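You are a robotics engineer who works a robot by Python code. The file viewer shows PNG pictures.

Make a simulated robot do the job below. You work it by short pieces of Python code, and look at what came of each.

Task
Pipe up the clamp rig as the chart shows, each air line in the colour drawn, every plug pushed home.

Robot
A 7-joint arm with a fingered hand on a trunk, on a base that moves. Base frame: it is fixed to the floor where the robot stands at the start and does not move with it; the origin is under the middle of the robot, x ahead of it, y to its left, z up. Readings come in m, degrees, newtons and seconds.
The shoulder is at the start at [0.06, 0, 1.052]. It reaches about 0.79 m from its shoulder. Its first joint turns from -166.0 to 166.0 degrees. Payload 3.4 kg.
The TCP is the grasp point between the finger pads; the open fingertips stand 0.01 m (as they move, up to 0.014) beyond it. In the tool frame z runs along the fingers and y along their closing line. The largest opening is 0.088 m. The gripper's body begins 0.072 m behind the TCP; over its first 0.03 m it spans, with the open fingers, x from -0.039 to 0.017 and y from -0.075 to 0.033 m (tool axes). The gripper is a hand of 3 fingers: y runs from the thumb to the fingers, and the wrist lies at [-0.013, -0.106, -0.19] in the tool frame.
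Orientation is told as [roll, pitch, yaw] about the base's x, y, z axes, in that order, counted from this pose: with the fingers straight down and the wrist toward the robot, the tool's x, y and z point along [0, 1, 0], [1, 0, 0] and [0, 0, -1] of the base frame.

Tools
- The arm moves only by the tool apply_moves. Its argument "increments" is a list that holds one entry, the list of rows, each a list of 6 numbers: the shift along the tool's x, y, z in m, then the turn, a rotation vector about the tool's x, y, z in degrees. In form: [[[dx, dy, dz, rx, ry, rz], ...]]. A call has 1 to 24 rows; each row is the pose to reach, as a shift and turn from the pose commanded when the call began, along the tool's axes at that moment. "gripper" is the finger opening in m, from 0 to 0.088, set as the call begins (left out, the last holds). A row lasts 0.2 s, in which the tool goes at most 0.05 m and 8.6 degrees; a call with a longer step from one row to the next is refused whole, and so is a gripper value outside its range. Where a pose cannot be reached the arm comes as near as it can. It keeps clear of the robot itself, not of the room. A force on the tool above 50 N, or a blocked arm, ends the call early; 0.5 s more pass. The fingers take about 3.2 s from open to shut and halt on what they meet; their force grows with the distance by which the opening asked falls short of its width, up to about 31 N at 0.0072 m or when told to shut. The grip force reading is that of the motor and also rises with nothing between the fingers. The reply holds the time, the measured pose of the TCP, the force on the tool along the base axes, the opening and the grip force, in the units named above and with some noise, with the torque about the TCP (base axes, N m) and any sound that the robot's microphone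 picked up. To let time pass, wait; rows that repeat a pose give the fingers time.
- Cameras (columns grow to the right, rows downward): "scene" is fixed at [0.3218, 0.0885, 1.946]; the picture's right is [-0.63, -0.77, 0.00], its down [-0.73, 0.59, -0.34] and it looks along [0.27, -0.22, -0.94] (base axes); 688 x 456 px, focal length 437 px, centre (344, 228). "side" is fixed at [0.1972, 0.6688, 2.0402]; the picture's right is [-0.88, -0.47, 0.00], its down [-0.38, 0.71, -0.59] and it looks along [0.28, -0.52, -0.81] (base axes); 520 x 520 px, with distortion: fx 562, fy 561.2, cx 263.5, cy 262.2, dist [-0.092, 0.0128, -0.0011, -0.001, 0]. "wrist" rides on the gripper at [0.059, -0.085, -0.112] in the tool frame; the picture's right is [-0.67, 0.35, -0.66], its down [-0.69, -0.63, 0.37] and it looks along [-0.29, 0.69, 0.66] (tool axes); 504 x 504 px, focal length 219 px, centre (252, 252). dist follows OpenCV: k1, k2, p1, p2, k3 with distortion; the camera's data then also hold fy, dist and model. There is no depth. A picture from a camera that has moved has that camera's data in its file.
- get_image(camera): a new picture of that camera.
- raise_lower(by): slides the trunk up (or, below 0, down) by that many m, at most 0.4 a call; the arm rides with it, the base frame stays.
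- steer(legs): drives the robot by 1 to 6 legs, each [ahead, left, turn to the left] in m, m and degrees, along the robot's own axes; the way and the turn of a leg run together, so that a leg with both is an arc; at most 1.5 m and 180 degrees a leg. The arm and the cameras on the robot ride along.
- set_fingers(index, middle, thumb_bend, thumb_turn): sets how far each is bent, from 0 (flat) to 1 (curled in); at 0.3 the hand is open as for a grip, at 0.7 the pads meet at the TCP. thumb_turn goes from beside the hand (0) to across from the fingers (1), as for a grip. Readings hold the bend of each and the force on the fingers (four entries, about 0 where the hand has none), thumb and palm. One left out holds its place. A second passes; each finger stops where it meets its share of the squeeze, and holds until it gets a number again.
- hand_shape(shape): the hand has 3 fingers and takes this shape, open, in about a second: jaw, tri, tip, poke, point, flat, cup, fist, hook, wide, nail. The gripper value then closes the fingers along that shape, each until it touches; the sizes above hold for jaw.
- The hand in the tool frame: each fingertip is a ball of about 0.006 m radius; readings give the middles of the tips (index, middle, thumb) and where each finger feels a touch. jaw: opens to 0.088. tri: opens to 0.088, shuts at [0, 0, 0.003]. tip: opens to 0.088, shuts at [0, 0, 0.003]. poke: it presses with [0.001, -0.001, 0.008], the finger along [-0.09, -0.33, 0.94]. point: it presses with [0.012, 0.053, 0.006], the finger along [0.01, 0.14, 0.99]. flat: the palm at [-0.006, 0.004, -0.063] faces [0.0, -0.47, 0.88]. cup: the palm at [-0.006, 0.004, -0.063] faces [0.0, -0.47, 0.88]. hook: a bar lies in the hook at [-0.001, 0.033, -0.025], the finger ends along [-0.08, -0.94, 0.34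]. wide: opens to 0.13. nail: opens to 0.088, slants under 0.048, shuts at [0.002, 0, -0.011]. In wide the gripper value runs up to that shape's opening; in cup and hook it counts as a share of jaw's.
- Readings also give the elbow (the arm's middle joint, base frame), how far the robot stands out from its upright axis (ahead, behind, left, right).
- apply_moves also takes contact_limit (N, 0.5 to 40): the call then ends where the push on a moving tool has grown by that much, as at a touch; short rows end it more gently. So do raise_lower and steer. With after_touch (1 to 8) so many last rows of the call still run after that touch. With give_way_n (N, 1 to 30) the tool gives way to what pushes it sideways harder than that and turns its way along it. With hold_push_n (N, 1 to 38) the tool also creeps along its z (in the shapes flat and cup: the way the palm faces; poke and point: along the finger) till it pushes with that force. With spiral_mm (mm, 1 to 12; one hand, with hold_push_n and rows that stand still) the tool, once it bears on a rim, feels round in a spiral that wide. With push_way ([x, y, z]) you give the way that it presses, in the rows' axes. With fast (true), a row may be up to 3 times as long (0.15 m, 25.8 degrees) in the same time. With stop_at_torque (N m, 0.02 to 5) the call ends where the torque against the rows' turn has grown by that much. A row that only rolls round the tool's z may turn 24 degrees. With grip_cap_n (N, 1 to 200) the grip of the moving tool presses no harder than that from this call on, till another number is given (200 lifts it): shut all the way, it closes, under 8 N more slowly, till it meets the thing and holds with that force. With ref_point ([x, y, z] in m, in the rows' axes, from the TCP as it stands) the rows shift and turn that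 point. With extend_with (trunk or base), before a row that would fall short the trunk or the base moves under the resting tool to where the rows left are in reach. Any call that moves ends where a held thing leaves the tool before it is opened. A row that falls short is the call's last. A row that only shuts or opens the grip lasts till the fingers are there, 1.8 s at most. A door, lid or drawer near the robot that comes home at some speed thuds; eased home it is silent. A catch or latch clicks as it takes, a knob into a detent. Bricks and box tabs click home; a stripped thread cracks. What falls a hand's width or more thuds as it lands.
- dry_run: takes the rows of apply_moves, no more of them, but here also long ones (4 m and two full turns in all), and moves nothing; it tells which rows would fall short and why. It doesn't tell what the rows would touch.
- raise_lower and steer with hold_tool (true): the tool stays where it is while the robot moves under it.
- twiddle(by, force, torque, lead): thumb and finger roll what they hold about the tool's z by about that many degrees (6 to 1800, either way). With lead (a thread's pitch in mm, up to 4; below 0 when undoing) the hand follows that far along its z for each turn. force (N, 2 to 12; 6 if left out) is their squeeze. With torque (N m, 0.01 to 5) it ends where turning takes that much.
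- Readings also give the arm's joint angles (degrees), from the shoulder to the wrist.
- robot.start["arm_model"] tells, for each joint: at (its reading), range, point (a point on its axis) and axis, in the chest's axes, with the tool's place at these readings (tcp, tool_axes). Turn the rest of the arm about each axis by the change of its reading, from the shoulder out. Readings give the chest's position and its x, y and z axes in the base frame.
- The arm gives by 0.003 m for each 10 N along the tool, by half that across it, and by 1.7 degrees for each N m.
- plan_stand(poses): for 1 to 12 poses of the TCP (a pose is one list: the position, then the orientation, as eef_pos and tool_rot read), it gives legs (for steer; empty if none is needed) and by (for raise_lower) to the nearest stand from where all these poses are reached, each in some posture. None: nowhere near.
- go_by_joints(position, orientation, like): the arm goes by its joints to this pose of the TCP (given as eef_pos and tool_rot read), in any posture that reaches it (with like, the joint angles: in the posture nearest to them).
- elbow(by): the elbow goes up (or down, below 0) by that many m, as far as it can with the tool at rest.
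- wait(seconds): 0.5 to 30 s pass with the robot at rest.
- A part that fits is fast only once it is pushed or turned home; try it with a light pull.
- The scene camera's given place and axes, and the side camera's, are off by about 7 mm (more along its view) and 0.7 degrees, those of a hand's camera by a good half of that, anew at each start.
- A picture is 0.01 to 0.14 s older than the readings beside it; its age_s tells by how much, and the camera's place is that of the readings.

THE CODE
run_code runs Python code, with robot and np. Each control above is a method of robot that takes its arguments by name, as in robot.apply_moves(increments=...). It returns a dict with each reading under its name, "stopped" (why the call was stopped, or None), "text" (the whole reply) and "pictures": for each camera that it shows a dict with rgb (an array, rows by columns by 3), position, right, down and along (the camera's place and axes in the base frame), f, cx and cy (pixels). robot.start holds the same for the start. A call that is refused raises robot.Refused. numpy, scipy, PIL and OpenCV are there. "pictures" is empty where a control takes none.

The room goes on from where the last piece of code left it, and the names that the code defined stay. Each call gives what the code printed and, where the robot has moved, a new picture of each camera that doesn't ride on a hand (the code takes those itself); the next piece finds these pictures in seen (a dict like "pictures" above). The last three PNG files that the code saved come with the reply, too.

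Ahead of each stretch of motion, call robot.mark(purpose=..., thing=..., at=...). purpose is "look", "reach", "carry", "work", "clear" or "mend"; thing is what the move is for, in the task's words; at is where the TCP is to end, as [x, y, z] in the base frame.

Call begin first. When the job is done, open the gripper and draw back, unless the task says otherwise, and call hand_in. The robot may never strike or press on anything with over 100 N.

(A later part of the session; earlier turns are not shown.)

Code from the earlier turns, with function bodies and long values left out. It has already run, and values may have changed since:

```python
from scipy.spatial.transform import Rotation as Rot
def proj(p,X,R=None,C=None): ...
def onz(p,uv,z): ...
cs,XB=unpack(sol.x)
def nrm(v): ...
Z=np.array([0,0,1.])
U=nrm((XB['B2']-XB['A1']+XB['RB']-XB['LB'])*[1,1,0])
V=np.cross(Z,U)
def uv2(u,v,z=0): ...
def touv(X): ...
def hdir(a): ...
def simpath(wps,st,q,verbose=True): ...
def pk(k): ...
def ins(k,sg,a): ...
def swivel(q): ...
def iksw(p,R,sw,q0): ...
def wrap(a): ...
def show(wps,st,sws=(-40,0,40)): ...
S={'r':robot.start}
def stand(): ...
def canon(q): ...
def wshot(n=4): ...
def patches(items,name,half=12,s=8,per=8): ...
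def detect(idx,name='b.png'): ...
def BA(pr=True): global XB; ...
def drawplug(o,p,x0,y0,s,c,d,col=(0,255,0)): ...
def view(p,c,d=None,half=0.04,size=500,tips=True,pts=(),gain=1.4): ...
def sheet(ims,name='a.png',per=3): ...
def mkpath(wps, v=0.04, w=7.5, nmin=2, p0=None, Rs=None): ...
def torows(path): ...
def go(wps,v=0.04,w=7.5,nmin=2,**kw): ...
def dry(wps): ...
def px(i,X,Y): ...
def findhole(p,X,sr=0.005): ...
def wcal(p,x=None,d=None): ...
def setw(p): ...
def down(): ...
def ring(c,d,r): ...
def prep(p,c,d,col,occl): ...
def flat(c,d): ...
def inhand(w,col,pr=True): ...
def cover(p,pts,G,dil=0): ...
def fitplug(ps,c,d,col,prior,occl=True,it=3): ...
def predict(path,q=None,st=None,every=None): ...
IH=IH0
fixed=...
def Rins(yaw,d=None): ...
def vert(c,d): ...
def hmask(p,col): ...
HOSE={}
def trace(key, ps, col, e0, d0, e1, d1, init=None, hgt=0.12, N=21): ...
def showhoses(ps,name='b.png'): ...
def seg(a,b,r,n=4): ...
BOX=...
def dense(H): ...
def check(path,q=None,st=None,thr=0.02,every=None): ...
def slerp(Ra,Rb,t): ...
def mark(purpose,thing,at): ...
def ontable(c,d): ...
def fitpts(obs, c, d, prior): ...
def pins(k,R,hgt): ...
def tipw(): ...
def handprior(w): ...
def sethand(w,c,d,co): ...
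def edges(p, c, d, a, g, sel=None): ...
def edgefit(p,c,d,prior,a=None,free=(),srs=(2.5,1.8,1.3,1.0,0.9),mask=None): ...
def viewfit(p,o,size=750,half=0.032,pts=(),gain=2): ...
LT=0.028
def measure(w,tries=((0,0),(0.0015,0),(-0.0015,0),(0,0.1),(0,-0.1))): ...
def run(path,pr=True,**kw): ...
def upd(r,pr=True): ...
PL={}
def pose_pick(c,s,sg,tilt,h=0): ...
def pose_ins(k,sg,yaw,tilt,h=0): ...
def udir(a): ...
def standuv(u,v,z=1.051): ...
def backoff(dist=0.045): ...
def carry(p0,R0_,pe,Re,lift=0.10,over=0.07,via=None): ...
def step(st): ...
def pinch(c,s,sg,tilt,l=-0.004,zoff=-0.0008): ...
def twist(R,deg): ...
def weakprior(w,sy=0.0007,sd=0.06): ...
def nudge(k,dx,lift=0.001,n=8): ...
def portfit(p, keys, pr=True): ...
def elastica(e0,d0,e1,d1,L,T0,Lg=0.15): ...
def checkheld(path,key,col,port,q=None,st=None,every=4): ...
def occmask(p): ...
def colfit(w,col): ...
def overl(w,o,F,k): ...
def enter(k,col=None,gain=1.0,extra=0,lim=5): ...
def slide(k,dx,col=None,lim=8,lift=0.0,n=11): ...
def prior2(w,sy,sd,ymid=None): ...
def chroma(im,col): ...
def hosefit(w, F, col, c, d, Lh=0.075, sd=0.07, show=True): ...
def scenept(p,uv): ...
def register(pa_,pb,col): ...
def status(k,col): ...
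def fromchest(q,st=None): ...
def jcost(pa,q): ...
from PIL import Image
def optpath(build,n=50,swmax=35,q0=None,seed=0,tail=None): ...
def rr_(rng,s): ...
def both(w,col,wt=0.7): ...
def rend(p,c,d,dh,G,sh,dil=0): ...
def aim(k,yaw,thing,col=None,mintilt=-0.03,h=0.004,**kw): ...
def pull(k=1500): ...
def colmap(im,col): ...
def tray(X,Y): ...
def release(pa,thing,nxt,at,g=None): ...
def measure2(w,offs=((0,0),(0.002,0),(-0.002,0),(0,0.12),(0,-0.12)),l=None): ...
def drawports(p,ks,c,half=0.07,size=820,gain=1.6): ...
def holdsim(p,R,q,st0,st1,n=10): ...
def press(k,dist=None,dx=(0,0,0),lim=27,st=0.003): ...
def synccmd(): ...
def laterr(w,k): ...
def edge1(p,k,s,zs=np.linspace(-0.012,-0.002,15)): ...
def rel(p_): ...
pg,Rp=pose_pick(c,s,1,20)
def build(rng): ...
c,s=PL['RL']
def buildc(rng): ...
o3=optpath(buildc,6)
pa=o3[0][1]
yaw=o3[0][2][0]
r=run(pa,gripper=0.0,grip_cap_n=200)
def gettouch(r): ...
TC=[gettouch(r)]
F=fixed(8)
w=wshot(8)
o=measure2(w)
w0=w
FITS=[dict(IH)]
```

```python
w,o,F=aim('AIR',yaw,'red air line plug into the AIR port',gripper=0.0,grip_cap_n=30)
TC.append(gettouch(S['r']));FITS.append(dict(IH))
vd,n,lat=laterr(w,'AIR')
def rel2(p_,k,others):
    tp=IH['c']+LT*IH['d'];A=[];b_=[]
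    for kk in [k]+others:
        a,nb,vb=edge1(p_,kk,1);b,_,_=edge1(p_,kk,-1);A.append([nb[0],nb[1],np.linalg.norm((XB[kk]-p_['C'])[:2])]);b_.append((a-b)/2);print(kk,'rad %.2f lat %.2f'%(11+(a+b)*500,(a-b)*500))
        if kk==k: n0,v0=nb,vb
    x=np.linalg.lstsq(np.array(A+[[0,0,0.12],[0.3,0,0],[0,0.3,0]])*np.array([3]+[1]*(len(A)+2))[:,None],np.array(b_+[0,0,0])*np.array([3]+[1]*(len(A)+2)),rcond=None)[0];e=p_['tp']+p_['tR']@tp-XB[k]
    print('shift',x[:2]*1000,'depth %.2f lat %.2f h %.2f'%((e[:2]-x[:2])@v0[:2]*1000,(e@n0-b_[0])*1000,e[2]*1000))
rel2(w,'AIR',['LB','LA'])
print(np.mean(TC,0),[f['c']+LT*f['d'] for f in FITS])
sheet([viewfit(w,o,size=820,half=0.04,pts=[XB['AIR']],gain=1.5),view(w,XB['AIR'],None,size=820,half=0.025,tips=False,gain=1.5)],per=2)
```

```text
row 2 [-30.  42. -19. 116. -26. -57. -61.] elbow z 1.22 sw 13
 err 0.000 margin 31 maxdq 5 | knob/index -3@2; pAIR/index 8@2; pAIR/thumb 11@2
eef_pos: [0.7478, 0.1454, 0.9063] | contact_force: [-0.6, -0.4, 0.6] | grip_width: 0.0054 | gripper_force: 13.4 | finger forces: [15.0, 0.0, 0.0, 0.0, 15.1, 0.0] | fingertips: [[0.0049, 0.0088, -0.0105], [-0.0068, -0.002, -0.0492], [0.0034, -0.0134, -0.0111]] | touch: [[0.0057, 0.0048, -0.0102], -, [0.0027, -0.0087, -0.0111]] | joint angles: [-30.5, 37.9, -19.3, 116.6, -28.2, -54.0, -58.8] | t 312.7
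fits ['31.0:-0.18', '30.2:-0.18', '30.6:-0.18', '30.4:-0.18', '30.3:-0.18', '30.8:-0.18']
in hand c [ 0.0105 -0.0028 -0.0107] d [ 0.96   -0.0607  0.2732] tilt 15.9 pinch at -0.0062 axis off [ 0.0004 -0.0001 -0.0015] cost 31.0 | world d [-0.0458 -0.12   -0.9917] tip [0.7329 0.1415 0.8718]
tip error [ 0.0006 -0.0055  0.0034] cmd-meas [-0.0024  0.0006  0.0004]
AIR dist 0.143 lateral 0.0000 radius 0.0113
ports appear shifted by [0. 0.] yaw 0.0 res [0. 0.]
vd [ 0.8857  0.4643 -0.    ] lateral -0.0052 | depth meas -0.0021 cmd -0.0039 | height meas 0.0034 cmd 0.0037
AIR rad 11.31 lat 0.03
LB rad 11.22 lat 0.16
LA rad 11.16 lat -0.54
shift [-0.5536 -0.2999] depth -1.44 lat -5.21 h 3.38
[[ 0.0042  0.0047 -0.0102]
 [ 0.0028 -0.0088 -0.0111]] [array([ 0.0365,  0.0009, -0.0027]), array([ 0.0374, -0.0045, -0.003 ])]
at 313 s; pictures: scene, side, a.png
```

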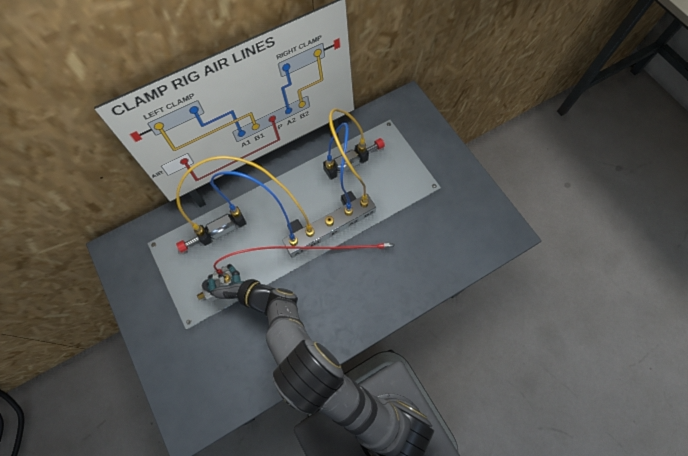

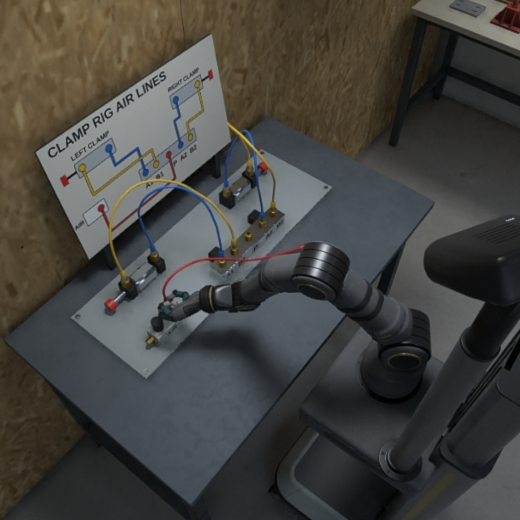

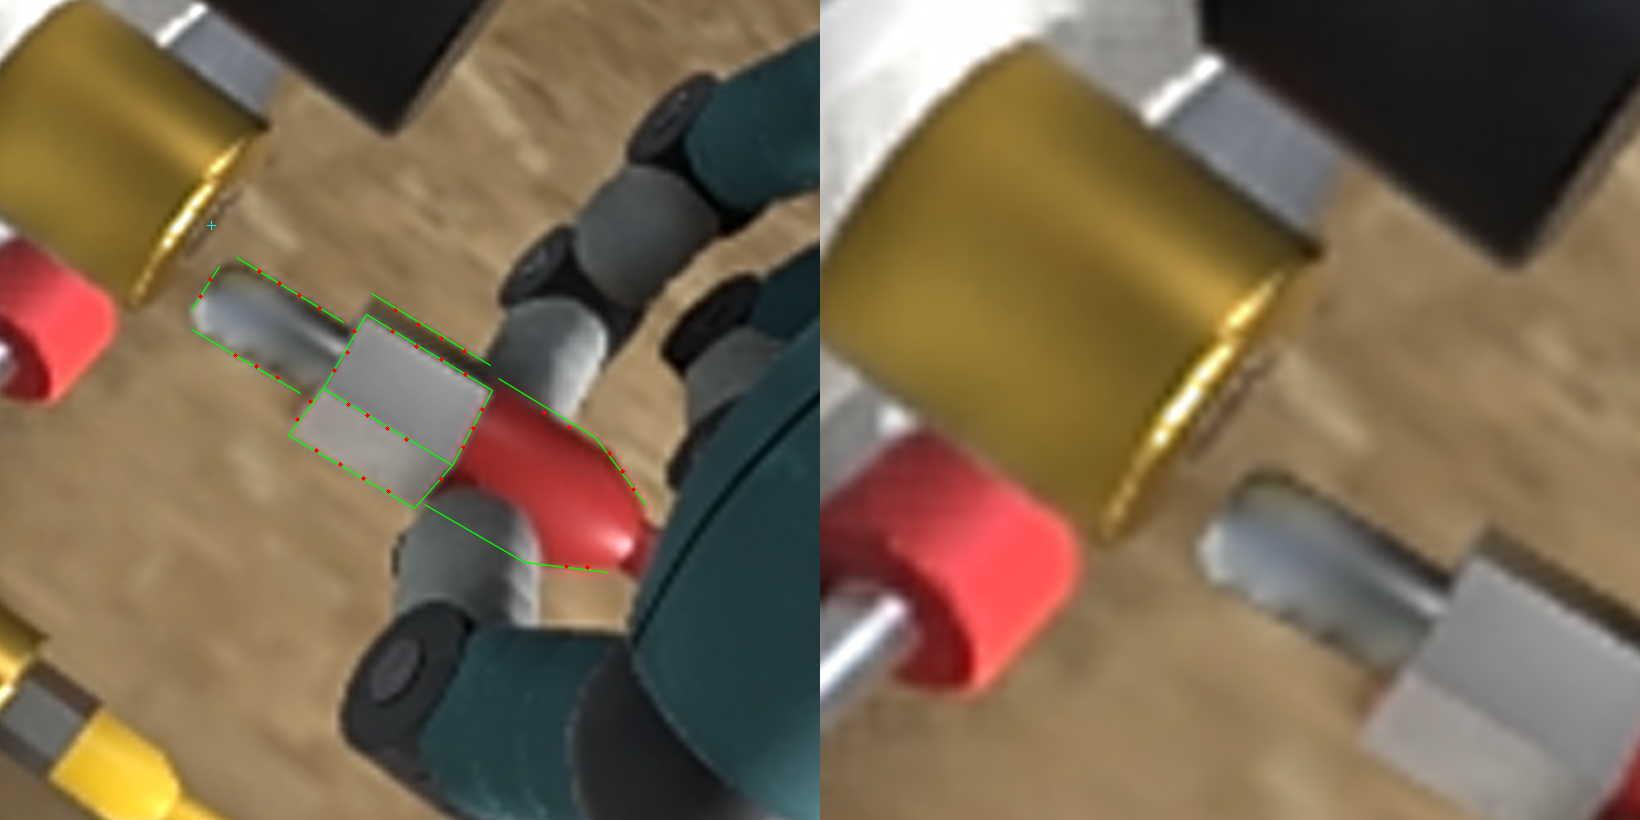

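```python
import time
for i in range(4):
    w=wshot(4);o=edgefit(w,o['c'],o['d'],weakprior(w),o['a']);print('%.1f'%o['score'],w['tR'].T@o['d'],w['tR'].T@(o['c']+LT*o['d']-w['tp']),proj(w,o['c']+LT*o['d']));time.sleep(0.4)
```

```text
30.7 [ 0.9599 -0.0624  0.2732] [ 0.0374 -0.0045 -0.0031] [208.9724 258.2888]
31.3 [ 0.96   -0.0603  0.2734] [ 0.0374 -0.0045 -0.003 ] [209.0281 258.2809]
31.1 [ 0.96   -0.0593  0.2736] [ 0.0374 -0.0045 -0.0031] [209.0081 258.2576]
30.1 [ 0.96   -0.0624  0.273 ] [ 0.0374 -0.0046 -0.0031] [208.9781 258.2771]
at 313 s; pictures: none, as the robot has not moved
```

```python
rel2(w0,'AIR',['LB','LA']);rel2(w,'AIR',['LB','LA']);print(w0['tp'],w['tp'],S['cp'])
c=S['p']+S['R']@IH['c'];d=S['R']@IH['d']
sheet([view(p,c,d,half=0.035,size=600,tips=False,pts=[XB['AIR']],gain=1.5) for p in F]+[view(p,c,None,half=0.035,size=600,tips=False,gain=1.5) for p in F],per=2)
```

```text
AIR rad 11.55 lat -0.55
LB rad 11.33 lat -0.47
LA rad 11.22 lat -1.00
shift [-0.3127 -0.7081] depth 1.88 lat -0.42 h 15.95
AIR rad 11.33 lat 0.03
LB rad 11.21 lat 0.17
LA rad 11.17 lat -0.53
shift [-0.5438 -0.2986] depth -1.45 lat -5.21 h 3.38
[0.7503 0.1457 0.9184] [0.7478 0.1454 0.9063] [0.7454 0.146  0.9067]
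at 313 s; pictures: a.png
```

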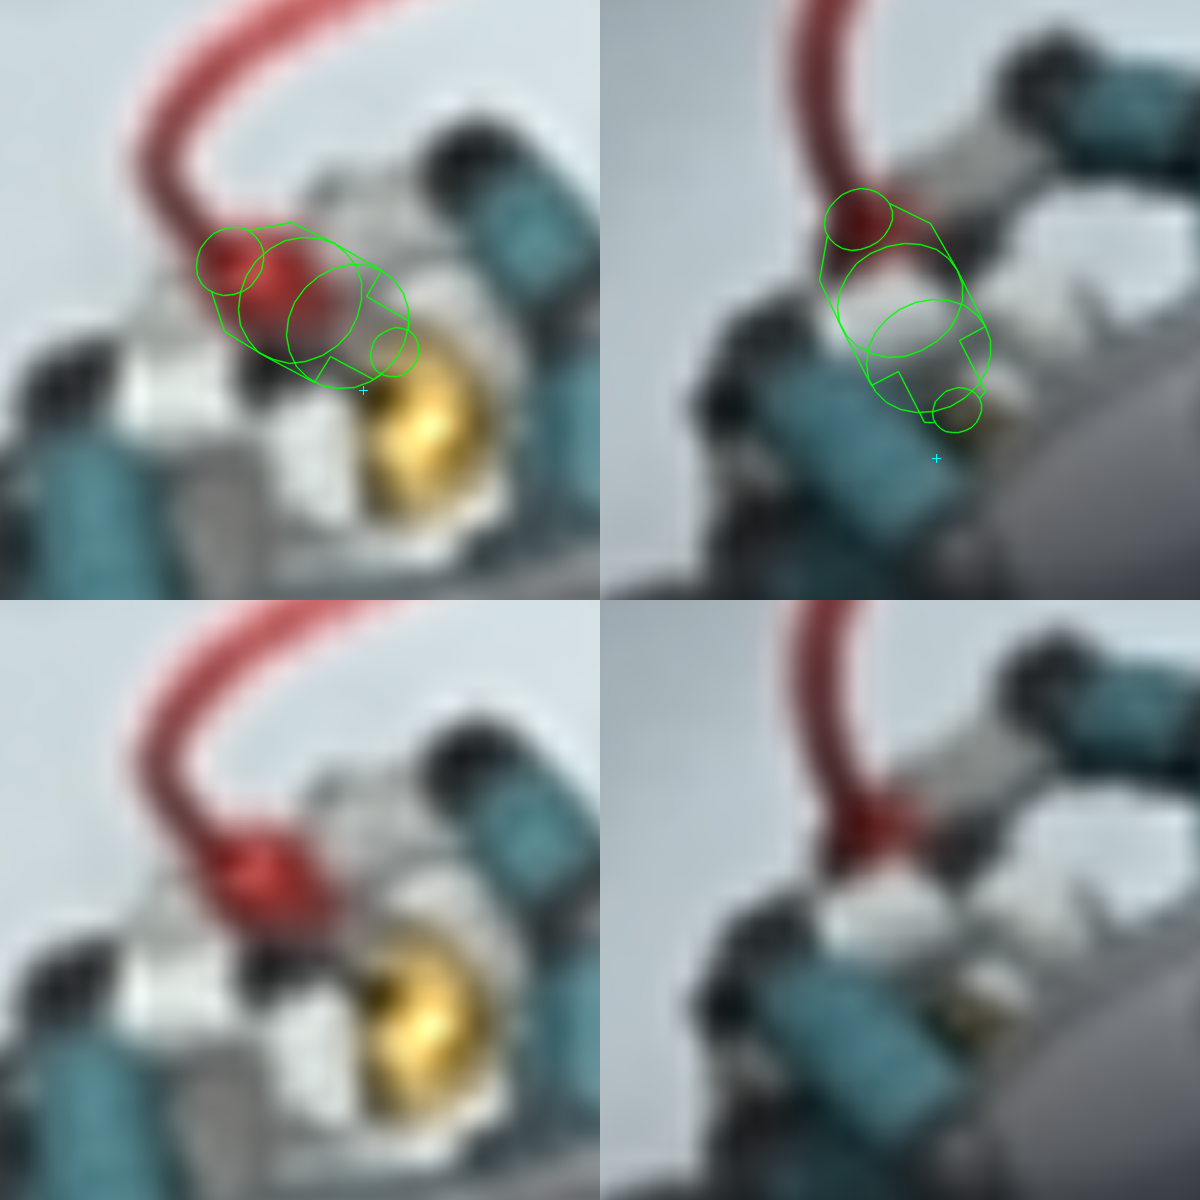

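```python
tp=IH['c']+LT*IH['d'];T=S['cp']+S['cR']@tp
dw=S['cR']@IH['d'];ax=np.cross(dw,-Z);R=Rot.from_rotvec(0.75*ax).as_matrix()@S['cR']
T2=T+0.0052*n+0.0017*vd-0.001*Z;p=T2-R@tp
Rm=slerp(S['cR'],R,0.55)
run([(T+(T2-T)*0.55-Rm@tp,Rm),(p,R),(p,R)]);IHa=dict(IH)
F=fixed(8);w=wshot(8);rel2(w,'AIR',['LB','LA']);o=measure(w);vd,n,lat=laterr(w,'AIR');rel2(w,'AIR',['LB','LA'])
sheet([viewfit(w,o,size=700,half=0.04,pts=[XB['AIR']],gain=1.5),view(w,XB['AIR'],None,size=700,half=0.03,tips=False,gain=1.7)],per=2)
```

```text
eef_pos: [0.7425, 0.1486, 0.9063] | contact_force: [-0.3, -0.2, 0.0] | grip_width: 0.0054 | gripper_force: 13.8 | finger forces: [14.9, 0.1, 0.1, 0.0, 15.1, 0.0] | fingertips: [[0.0049, 0.0088, -0.0105], [-0.0068, -0.002, -0.0492], [0.0034, -0.0134, -0.0111]] | touch: [[0.0051, 0.0056, -0.0105], -, [0.0023, -0.0091, -0.0115]] | joint angles: [-28.7, 39.6, -17.9, 117.2, -27.2, -60.3, -57.2] | t 313.9
AIR rad 11.47 lat 1.61
LB rad 11.32 lat 1.18
LA rad 9.45 lat -1.95
shift [-3.991  -0.0591] depth 0.78 lat 0.49 h 2.66
fits ['31.9:-0.17', '31.8:-0.17', '31.8:-0.17', '31.9:-0.17', '31.9:-0.17', '32.5:-0.17']
in hand c [ 0.0104 -0.0028 -0.0107] d [ 0.9586 -0.0619  0.278 ] tilt 16.1 pinch at -0.0061 axis off [ 0.0004 -0.0001 -0.0016] cost 32.5 | world d [-0.0053 -0.0337 -0.9994] tip [0.7289 0.1476 0.8712]
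AIR dist 0.145 lateral 0.0016 radius 0.0115
ports appear shifted by [-0.0007  0.0014] yaw 1.3601386191714723e-18 res [-0.  0.]
vd [ 0.9038  0.4279 -0.    ] lateral 0.0004 | depth meas -0.0028 cmd -0.0021 | height meas 0.0028 cmd 0.0028
AIR rad 11.47 lat 1.61
LB rad 11.32 lat 1.18
LA rad 9.45 lat -1.95
shift [-3.991  -0.0591] depth 0.83 lat 0.34 h 2.75
at 314 s; pictures: scene, side, a.png
```

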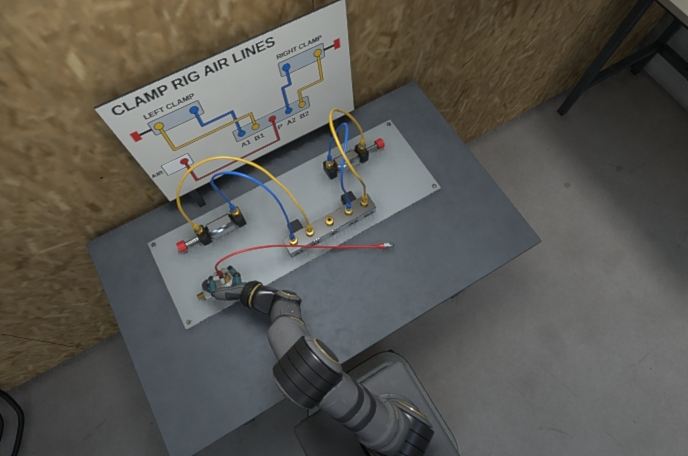

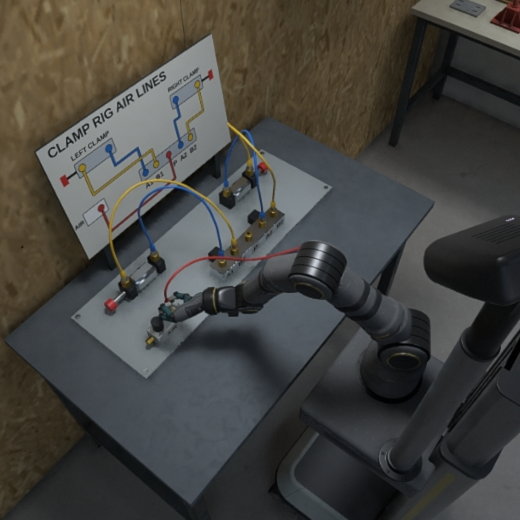

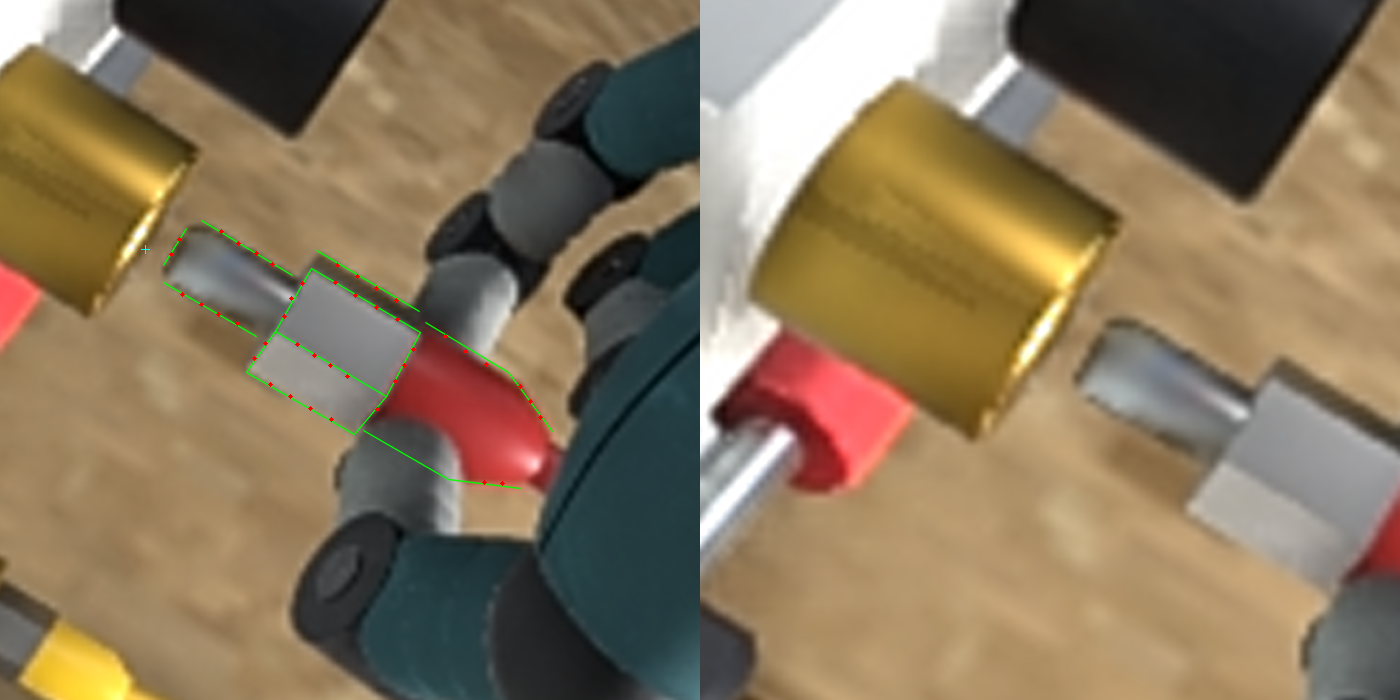

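```python
ex=-0.0003*n+0.0006*vd;IHa=dict(IH)
p=S['cp'].copy()
run([(p+ex*min(1,i/1.5)-0.00125*i*Z,S['cR']) for i in range(1,9)],contact_limit=4)
print('rigid tip',tipw()-XB['AIR']);synccmd()
F=fixed(8);w=wshot(8);o=measure(w);vd,n,lat=laterr(w,'AIR');rel2(w,'AIR',['LB','LA'])
sheet([viewfit(w,o,size=700,half=0.04,pts=[XB['AIR']],gain=1.5),view(w,XB['AIR'],None,size=700,half=0.03,tips=False,gain=1.7)],per=2)
```

```text
eef_pos: [0.7439, 0.1472, 0.8975] | contact_force: [-0.8, -1.5, 1.8] | grip_width: 0.0061 | gripper_force: 28.3 | finger forces: [20.9, 0.1, 0.1, 0.0, 22.5, 0.0] | fingertips: [[0.0031, 0.0064, -0.0112], [-0.0068, -0.002, -0.0492], [0.0015, -0.0127, -0.0106]] | touch: [[0.0031, 0.005, -0.0111], -, [0.0025, -0.0087, -0.0107]] | joint angles: [-28.5, 41.3, -17.6, 116.4, -26.6, -61.0, -57.6] | t 316.1
rigid tip [-0.0019 -0.0009 -0.0061]
cmd est change [0.0002 0.0007 0.0002] vs meas [ 0.0005  0.0017 -0.001 ]
fits ['29.3:-0.17', '29.3:-0.17', '29.3:-0.18', '29.1:-0.17', '29.0:-0.17', '29.2:-0.17']
in hand c [ 0.0093 -0.0032 -0.0117] d [ 0.9606 -0.0583  0.2716] tilt 15.8 pinch at -0.0066 axis off [ 0.0007  0.0003 -0.0026] cost 29.3 | world d [-0.0098 -0.0308 -0.9995] tip [0.7295 0.146  0.8637]
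AIR dist 0.144 lateral 0.0004 radius 0.0115
ports appear shifted by [-0.0002  0.0003] yaw -2.2771663427406728e-18 res [-0. -0.]
vd [0.898  0.4399 0.    ] lateral -0.0001 | depth meas -0.0030 cmd -0.0019 | height meas -0.0048 cmd -0.0058
AIR rad 11.48 lat 0.34
LB rad 11.37 lat 0.01
LA rad 11.23 lat -0.97
shift [-1.3843 -0.1934] depth -1.66 lat -0.06 h -4.80
at 316 s; pictures: scene, side, a.png
```

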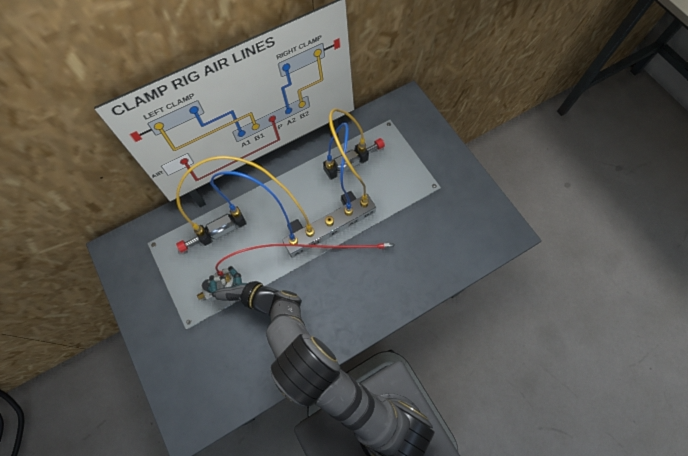

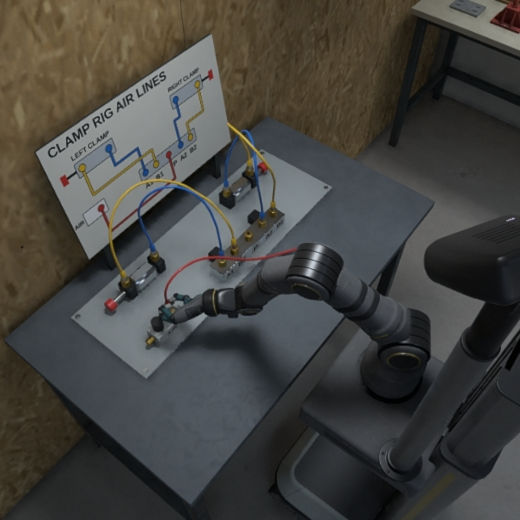

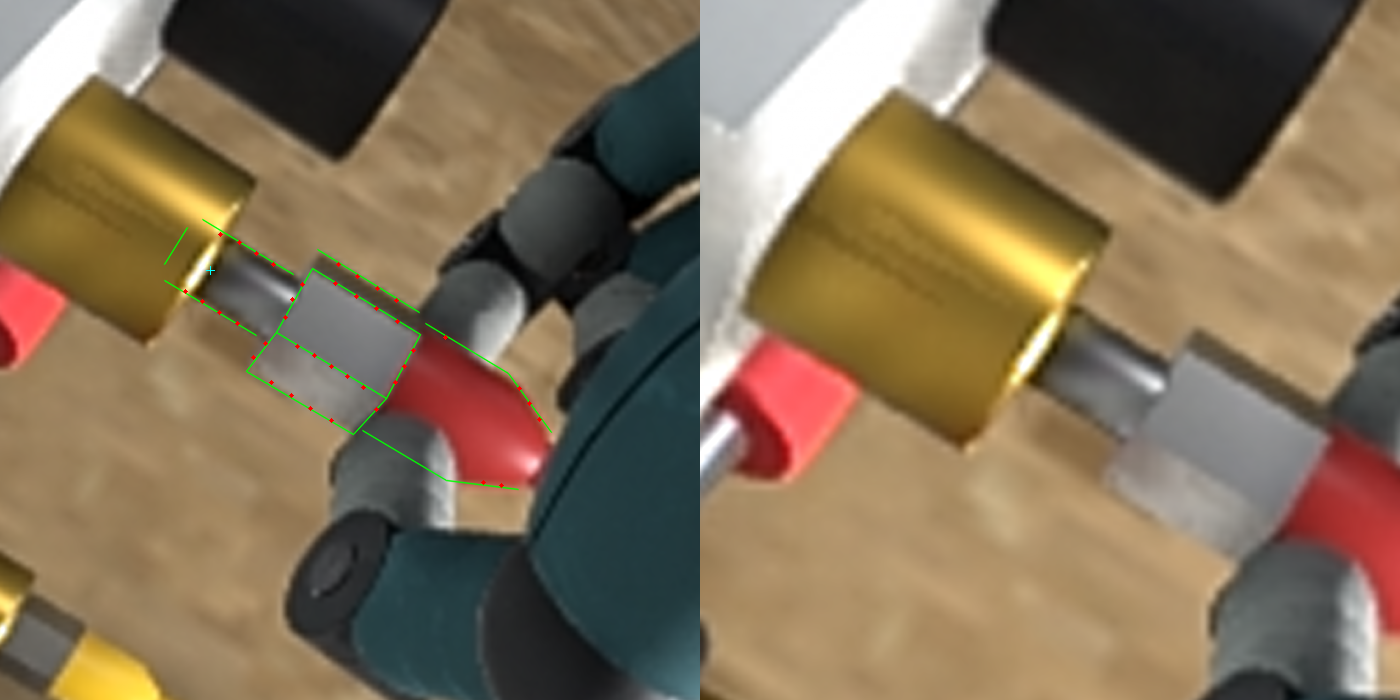

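```python
p=S['cp'].copy();R=S['cR'];dx=np.array([0,-0.0007,0])
check([(p-0.007*Z,R)],thr=0.012)
r=run([(p+dx-0.003*i*Z,R) for i in range(1,4)],contact_limit=14,grip_cap_n=200)
synccmd()
w=wshot();o=measure(w);print(tipw()-XB['AIR'])
sheet([viewfit(w,o,size=700,half=0.04,pts=[XB['AIR']],gain=1.5)],per=1)
```

```text
row 0 [-29.  43. -17. 116. -25. -62. -58.] elbow z 1.22 sw 12
 err 0.000 margin 31 maxdq 2 | knob/index 6@0
eef_pos: [0.7445, 0.149, 0.8917] | contact_force: [0.0, -0.6, 9.1] | grip_width: 0.0056 | gripper_force: 31.0 | finger forces: [28.5, 0.0, 0.0, 0.1, 29.8, 0.0] | fingertips: [[0.0031, 0.0064, -0.0112], [-0.0068, -0.002, -0.0492], [0.0008, -0.0122, -0.011]] | touch: [[0.0027, 0.005, -0.0106], -, [0.0017, -0.009, -0.0107]] | joint angles: [-28.3, 42.8, -17.4, 115.7, -26.1, -62.0, -58.0] | t 317.1
cmd est change [ 0.     -0.0001  0.0001] vs meas [-0.0001 -0.001  -0.0041]
fits ['27.2:-0.20', '27.3:-0.20', '27.1:-0.20', '27.1:-0.20', '27.2:-0.20', '27.1:-0.20']
in hand c [ 0.008  -0.0031 -0.0123] d [ 0.9605 -0.0767  0.2675] tilt 15.5 pinch at -0.0055 axis off [ 0.0008  0.0002 -0.0027] cost 27.3 | world d [-0.0153 -0.0485 -0.9987] tip [0.7297 0.1473 0.8593]
[-0.0026  0.0003 -0.0092]
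at 317 s; pictures: scene, side, a.png
```

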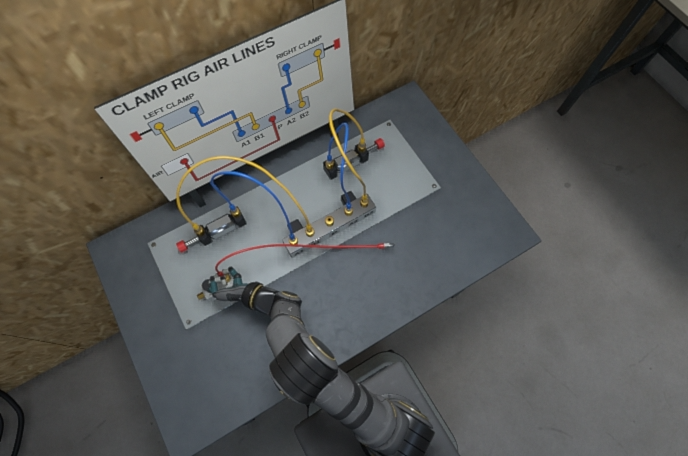

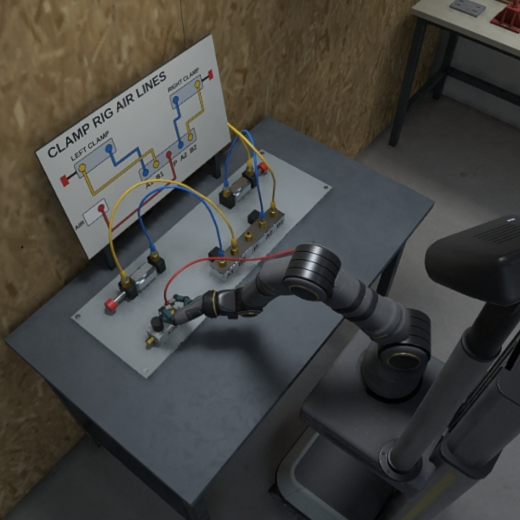

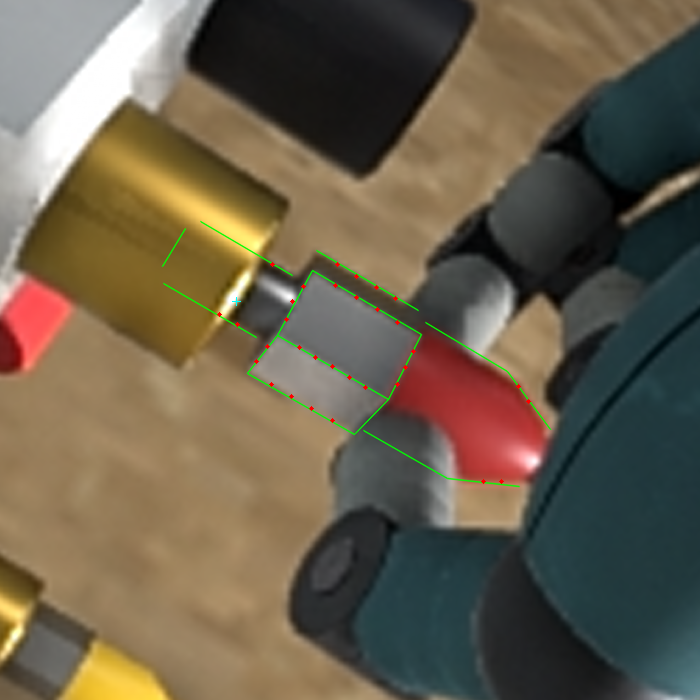

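```python
p=S['cp'].copy();R=S['cR'];print(p)
pt=np.array([p[0]-0.0003,p[1]-0.0005,0.9028])
mark('work','red air line plug into the AIR port: press on its tapered rear',pt-0.008*Z)
run([(p+0.004*Z,R)])
run([(p+0.0045*Z,R),(p+0.006*Z,R),(pt-0.003*Z,R),(pt,R)],gripper=0.018)
w=wshot();c=XB['AIR']+0.0195*Z
o=edgefit(w,c,-Z,lambda c_,d_:[(c_[0]-c[0])/0.002,(c_[1]-c[1])/0.002,d_[0]/0.05,d_[1]/0.05]);sethand(w,o['c'],o['d'],o['score'])
t=w['tips'];l_=((t[0]+t[2])/2-IH['c'])@IH['d'];ims=[viewfit(w,o,size=600,half=0.04,gain=1.5)]
if o['score']>18 and -0.0195<l_<-0.0145:
    r=run([(pt,R)]*3,gripper=0.0,grip_cap_n=200)
    r=run([(pt-0.0026*i*Z,R) for i in range(1,9)],contact_limit=30);sn='snap' in r['text']
    synccmd()
    if sn:
        p=S['cp']+((r['contact_force'][2]+5)/1700+0.002)*Z
        r=run(mkpath([(p,S['cR'])],v=0.007)+[(p,S['cR'])]*2)
    F=fixed(8);w=wshot()
    ims.append(view(w,XB['AIR']+0.015*Z,None,size=600,half=0.04,tips=False,gain=1.7))
sheet(ims,per=2)
```

```text
[0.7444 0.148  0.8876]
eef_pos: [0.7441, 0.1487, 0.8926] | contact_force: [0.0, -0.5, 2.7] | grip_width: 0.0055 | gripper_force: 30.9 | finger forces: [28.6, 0.1, 0.1, 0.0, 29.3, 0.0] | fingertips: [[0.0031, 0.0064, -0.0112], [-0.0068, -0.002, -0.0492], [0.0023, -0.0125, -0.0109]] | touch: [[0.0024, 0.0043, -0.0113], -, [0.0022, -0.0093, -0.0107]] | joint angles: [-28.4, 42.3, -17.4, 116.1, -26.3, -61.7, -57.9] | t 317.6
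eef_pos: [0.7444, 0.1481, 0.903] | contact_force: [-0.4, 0.2, -0.2] | grip_width: 0.019 | gripper_force: 0.0 | finger forces: [0.0, 0.1, 0.0, 0.1, 0.0, 0.0] | fingertips: [[0.002, 0.0155, -0.0109], [-0.0071, -0.0031, -0.0406], [0.0029, -0.0157, -0.0123]] | joint angles: [-28.5, 40.2, -17.7, 116.7, -27.2, -60.4, -57.3] | t 319.6
in hand c [ 0.0185 -0.0037 -0.0092] d [ 0.9544 -0.0158  0.2981] tilt 17.3 pinch at -0.0161 axis off [ 0.0007 -0.0034 -0.0023] cost 27.6 | world d [ 0.0233  0.006  -0.9997] tip [0.7308 0.1477 0.8597]
eef_pos: [0.7448, 0.1475, 0.9056] | contact_force: [0.1, -0.1, 4.2] | mean force: [0.25, -0.19, 1.88] | grip_width: 0.0049 | gripper_force: 31.2 | finger forces: [22.5, 0.1, 0.0, 0.1, 23.2, 0.0] | fingertips: [[0.0036, 0.0061, -0.0113], [-0.0076, -0.0031, -0.0469], [0.001, -0.0108, -0.0117]] | touch: [[0.0036, 0.004, -0.0106], -, [0.0026, -0.0064, -0.0116]] | joint angles: [-28.5, 40.0, -17.7, 116.8, -27.2, -60.3, -57.2] | t 321.4
eef_pos: [0.744, 0.1486, 0.8915] | contact_force: [1.1, 0.0, 24.8] | grip_width: 0.0031 | gripper_force: 30.1 | finger forces: [30.7, 0.0, 0.1, 0.1, 34.2, 0.0] | fingertips: [[0.0038, 0.0069, -0.01], [-0.0066, -0.002, -0.0488], [-0.0053, -0.0094, -0.0132]] | touch: [[0.0035, 0.0049, -0.0103], -, [-0.0044, -0.0074, -0.0133]] | joint angles: [-28.0, 43.1, -17.1, 115.6, -26.0, -62.5, -57.9] | heard: snap | t 323.6
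cmd est change [ 0.0001 -0.0005  0.0005] vs meas [ 0.0002 -0.0015 -0.009 ]
eef_pos: [0.7449, 0.1474, 0.9021] | contact_force: [0.7, 1.2, -0.2] | mean force: [0.29, 1.81, 0.34] | grip_width: 0.0015 | gripper_force: 31.0 | finger forces: [25.1, 0.1, 0.0, 0.0, 20.3, 0.1] | fingertips: [[0.0028, 0.0057, -0.0115], [-0.0066, -0.002, -0.0488], [0.0005, -0.0091, -0.0136]] | touch: [[0.004, 0.0032, -0.0112], -, [0.0012, -0.0056, -0.0119]] | joint angles: [-28.2, 40.7, -17.5, 116.4, -27.2, -60.6, -57.3] | t 325.1
at 325 s; pictures: scene, side, a.png
```

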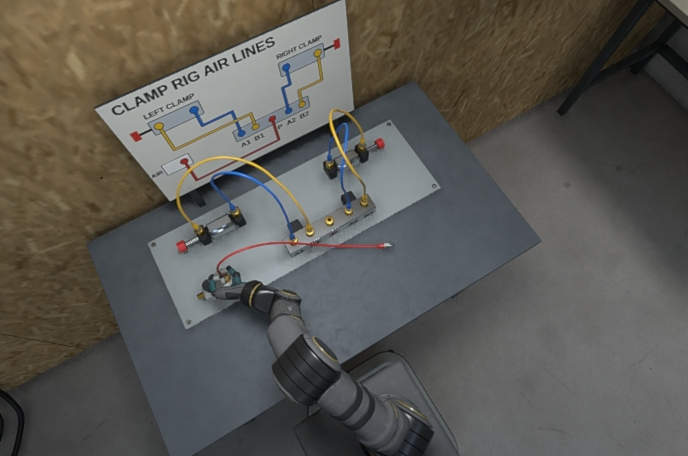

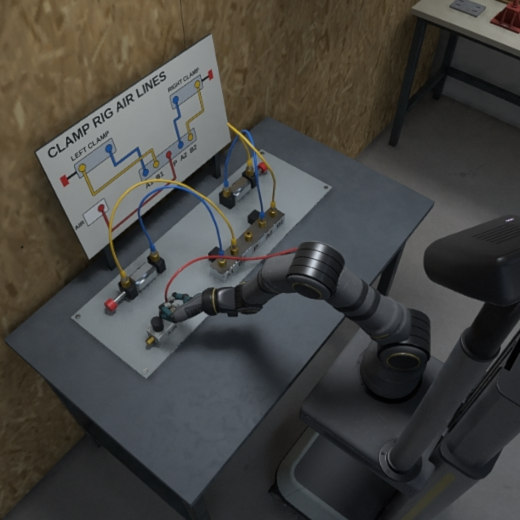

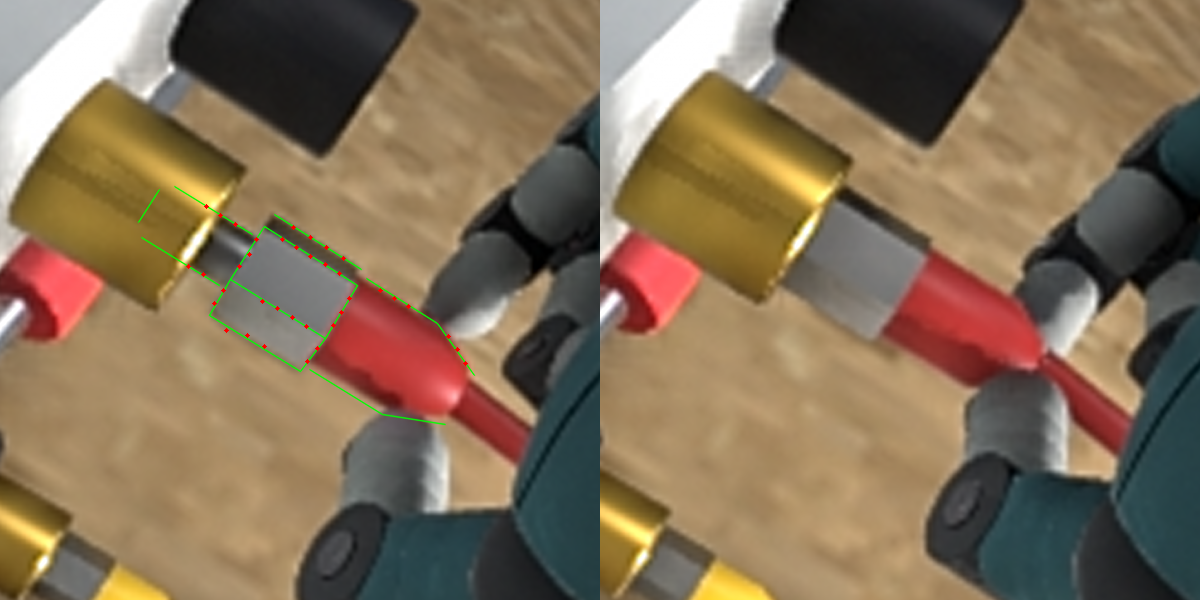

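```python
p=S['cp']+0.0045*Z
r=run([(p-0.002*Z,S['cR'])]+[(p,S['cR'])]*3)
F=fixed(8);w=wshot()
c0=onz(F[0],np.array([383.,245.5]),0.807);DZ=-0.05
c,s,co=fitplug(F[:1],c0,udir(-28),'r',ontable,occl=False);print(touv(c),s,np.degrees(np.arctan2(s@V,s@U)),co)
PL['RR']=(c,nrm(s*[1,1,0]))
trace('R',F,'r',XB['AIR']+0.014*Z,-Z,c,s,hgt=0.07);showhoses(F)
print(np.array([touv(x) for x in HOSE['R']])[::2])
sheet([view(w,XB['AIR']+0.015*Z,None,size=550,half=0.04,tips=False,gain=1.7),view(F[0],c,s,half=0.06,size=550,tips=False),view(F[0],c,None,half=0.06,size=550,tips=False)])
pg,Rp=pose_pick(*PL['RR'],-1,21)
def build(rng):
    a=backoff(0.085)+0.02*Z+0.01*U;b=pg+0.10*Z-0.01*V;g=rng.uniform(0.35,0.75);A,ra=rr_(rng,6)
    vp=uv2(-0.08+rng.normal(0,0.03),-0.12+rng.normal(0,0.01),0.93+rng.normal(0,0.015))
    return mkpath([(backoff(0.04),S['cR']),(a,slerp(S['cR'],Rp,0.15)),(vp,A@slerp(S['cR'],Rp,g)),(b,Rp),(pg+0.035*Z,Rp)]),(round(g,2),ra,touv(vp))
out=optpath(build,24,tail=[(pg,Rp)])
for b in out[:3]: check(b[1][3:],q=check(b[1][:3],thr=0),every=4,thr=0.04)
```

```text
eef_pos: [0.7448, 0.1479, 0.9044] | contact_force: [-0.6, -0.2, -7.0] | mean force: [-0.1, 0.08, -7.65] | grip_width: 0.0007 | gripper_force: 31.1 | finger forces: [9.8, 0.0, 0.0, 0.0, 7.3, 0.1] | fingertips: [[0.0036, 0.0044, -0.0112], [-0.0073, -0.0014, -0.0503], [0.0006, -0.0079, -0.0126]] | touch: [[0.0044, 0.0014, -0.01], -, [0.0054, -0.0076, -0.012]] | joint angles: [-28.3, 40.2, -17.6, 116.5, -27.3, -60.3, -57.4] | t 326.2
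[ 0.0993 -0.1207  0.8077] [-0.6048 -0.7949 -0.0489] -27.66443862038549 3.070888796582884
R cost 28 top 0.983
[[-0.3077  0.0001  0.8625]
 [-0.3073  0.0023  0.9286]
 [-0.281   0.002   0.9713]
 [-0.2325 -0.0056  0.9832]
 [-0.185  -0.0128  0.966 ]
 [-0.1456 -0.0194  0.9337]
 [-0.1094 -0.0278  0.898 ]
 [-0.072  -0.0408  0.8651]
 [-0.031  -0.0575  0.8391]
 [ 0.0132 -0.0771  0.8213]
 [ 0.0584 -0.0994  0.8113]
 [ 0.117  -0.13    0.8068]]
3126 n20 (0.63, array([4., 3., 8.]), array([-0.1026, -0.1031,  0.9257])) [  7.  37. -18. 118.  55. -15. -54.] sw 11 mm 54 dq 12
3246 n20 (0.69, array([2., 3., 2.]), array([-0.0685, -0.1168,  0.9246])) [  7.  37. -17. 118.  55. -15. -55.] sw 11 mm 54 dq 14
3355 n20 (0.65, array([ 1.,  4., -5.]), array([-0.0374, -0.1127,  0.9427])) [  7.  37. -17. 118.  55. -15. -55.] sw 10 mm 54 dq 16
3679 n21 (0.72, array([ -4.,   4., -14.]), array([-0.0684, -0.1258,  0.9316])) [  8.  37. -17. 118.  56. -16. -56.] sw 10 mm 54 dq 17
 row 2 [-35.  26. -15. 135.  -9. -60. -63.] elbow z 1.27 sw 7
 err 0.000 margin 12 maxdq 11 | 
 row 3 [-34.  13. -15. 145.  12. -49. -58.] elbow z 1.30 sw 4
 row 7 [-27.   6. -22. 145.  25. -32. -54.] elbow z 1.31 sw 2
 row 11 [-21.   9. -33. 136.  48. -17. -64.] elbow z 1.30 sw 5
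 row 15 [ -9.  32. -35. 120.  71.  -6. -68.] elbow z 1.26 sw 18
 row 16 [ -4.  33. -30. 119.  66.  -9. -64.] elbow z 1.25 sw 16
 err 0.000 margin 1 maxdq 11 | hoseR/thumb 28@16; hoseR/index 28@16; table/index 31@16; table/thumb 31@16
 row 2 [-35.  26. -15. 135.  -9. -60. -63.] elbow z 1.27 sw 7
 err 0.000 margin 12 maxdq 11 | 
 row 3 [-35.  14. -15. 145.  16. -52. -60.] elbow z 1.30 sw 4
 row 7 [-29.   6. -21. 146.  33. -37. -60.] elbow z 1.31 sw 2
 row 11 [-21.   8. -31. 138.  55. -20. -70.] elbow z 1.31 sw 4
 row 15 [ -8.  32. -34. 120.  72.  -7. -70.] elbow z 1.26 sw 17
 row 16 [ -3.  33. -29. 119.  67.  -9. -65.] elbow z 1.25 sw 15
 err 0.000 margin 0 maxdq 14 | hoseR/thumb 28@16; hoseR/index 28@16; table/index 31@16; table/thumb 31@16
 row 2 [-35.  26. -15. 135.  -9. -60. -63.] elbow z 1.27 sw 7
 err 0.000 margin 12 maxdq 11 | 
 row 3 [-35.  13. -16. 145.  16. -51. -62.] elbow z 1.30 sw 4
 row 7 [-29.   4. -23. 146.  34. -36. -65.] elbow z 1.31 sw 2
 row 11 [-21.   8. -32. 136.  60. -20. -77.] elbow z 1.31 sw 4
 row 15 [ -7.  32. -33. 120.  73.  -7. -71.] elbow z 1.26 sw 17
 row 16 [ -3.  33. -28. 119.  68.  -9. -66.] elbow z 1.25 sw 15
 err 0.000 margin 0 maxdq 16 | hoseR/thumb 28@16; hoseR/index 28@16; table/index 31@16; table/thumb 31@16
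at 326 s; pictures: scene, side, b.png, a.png
```

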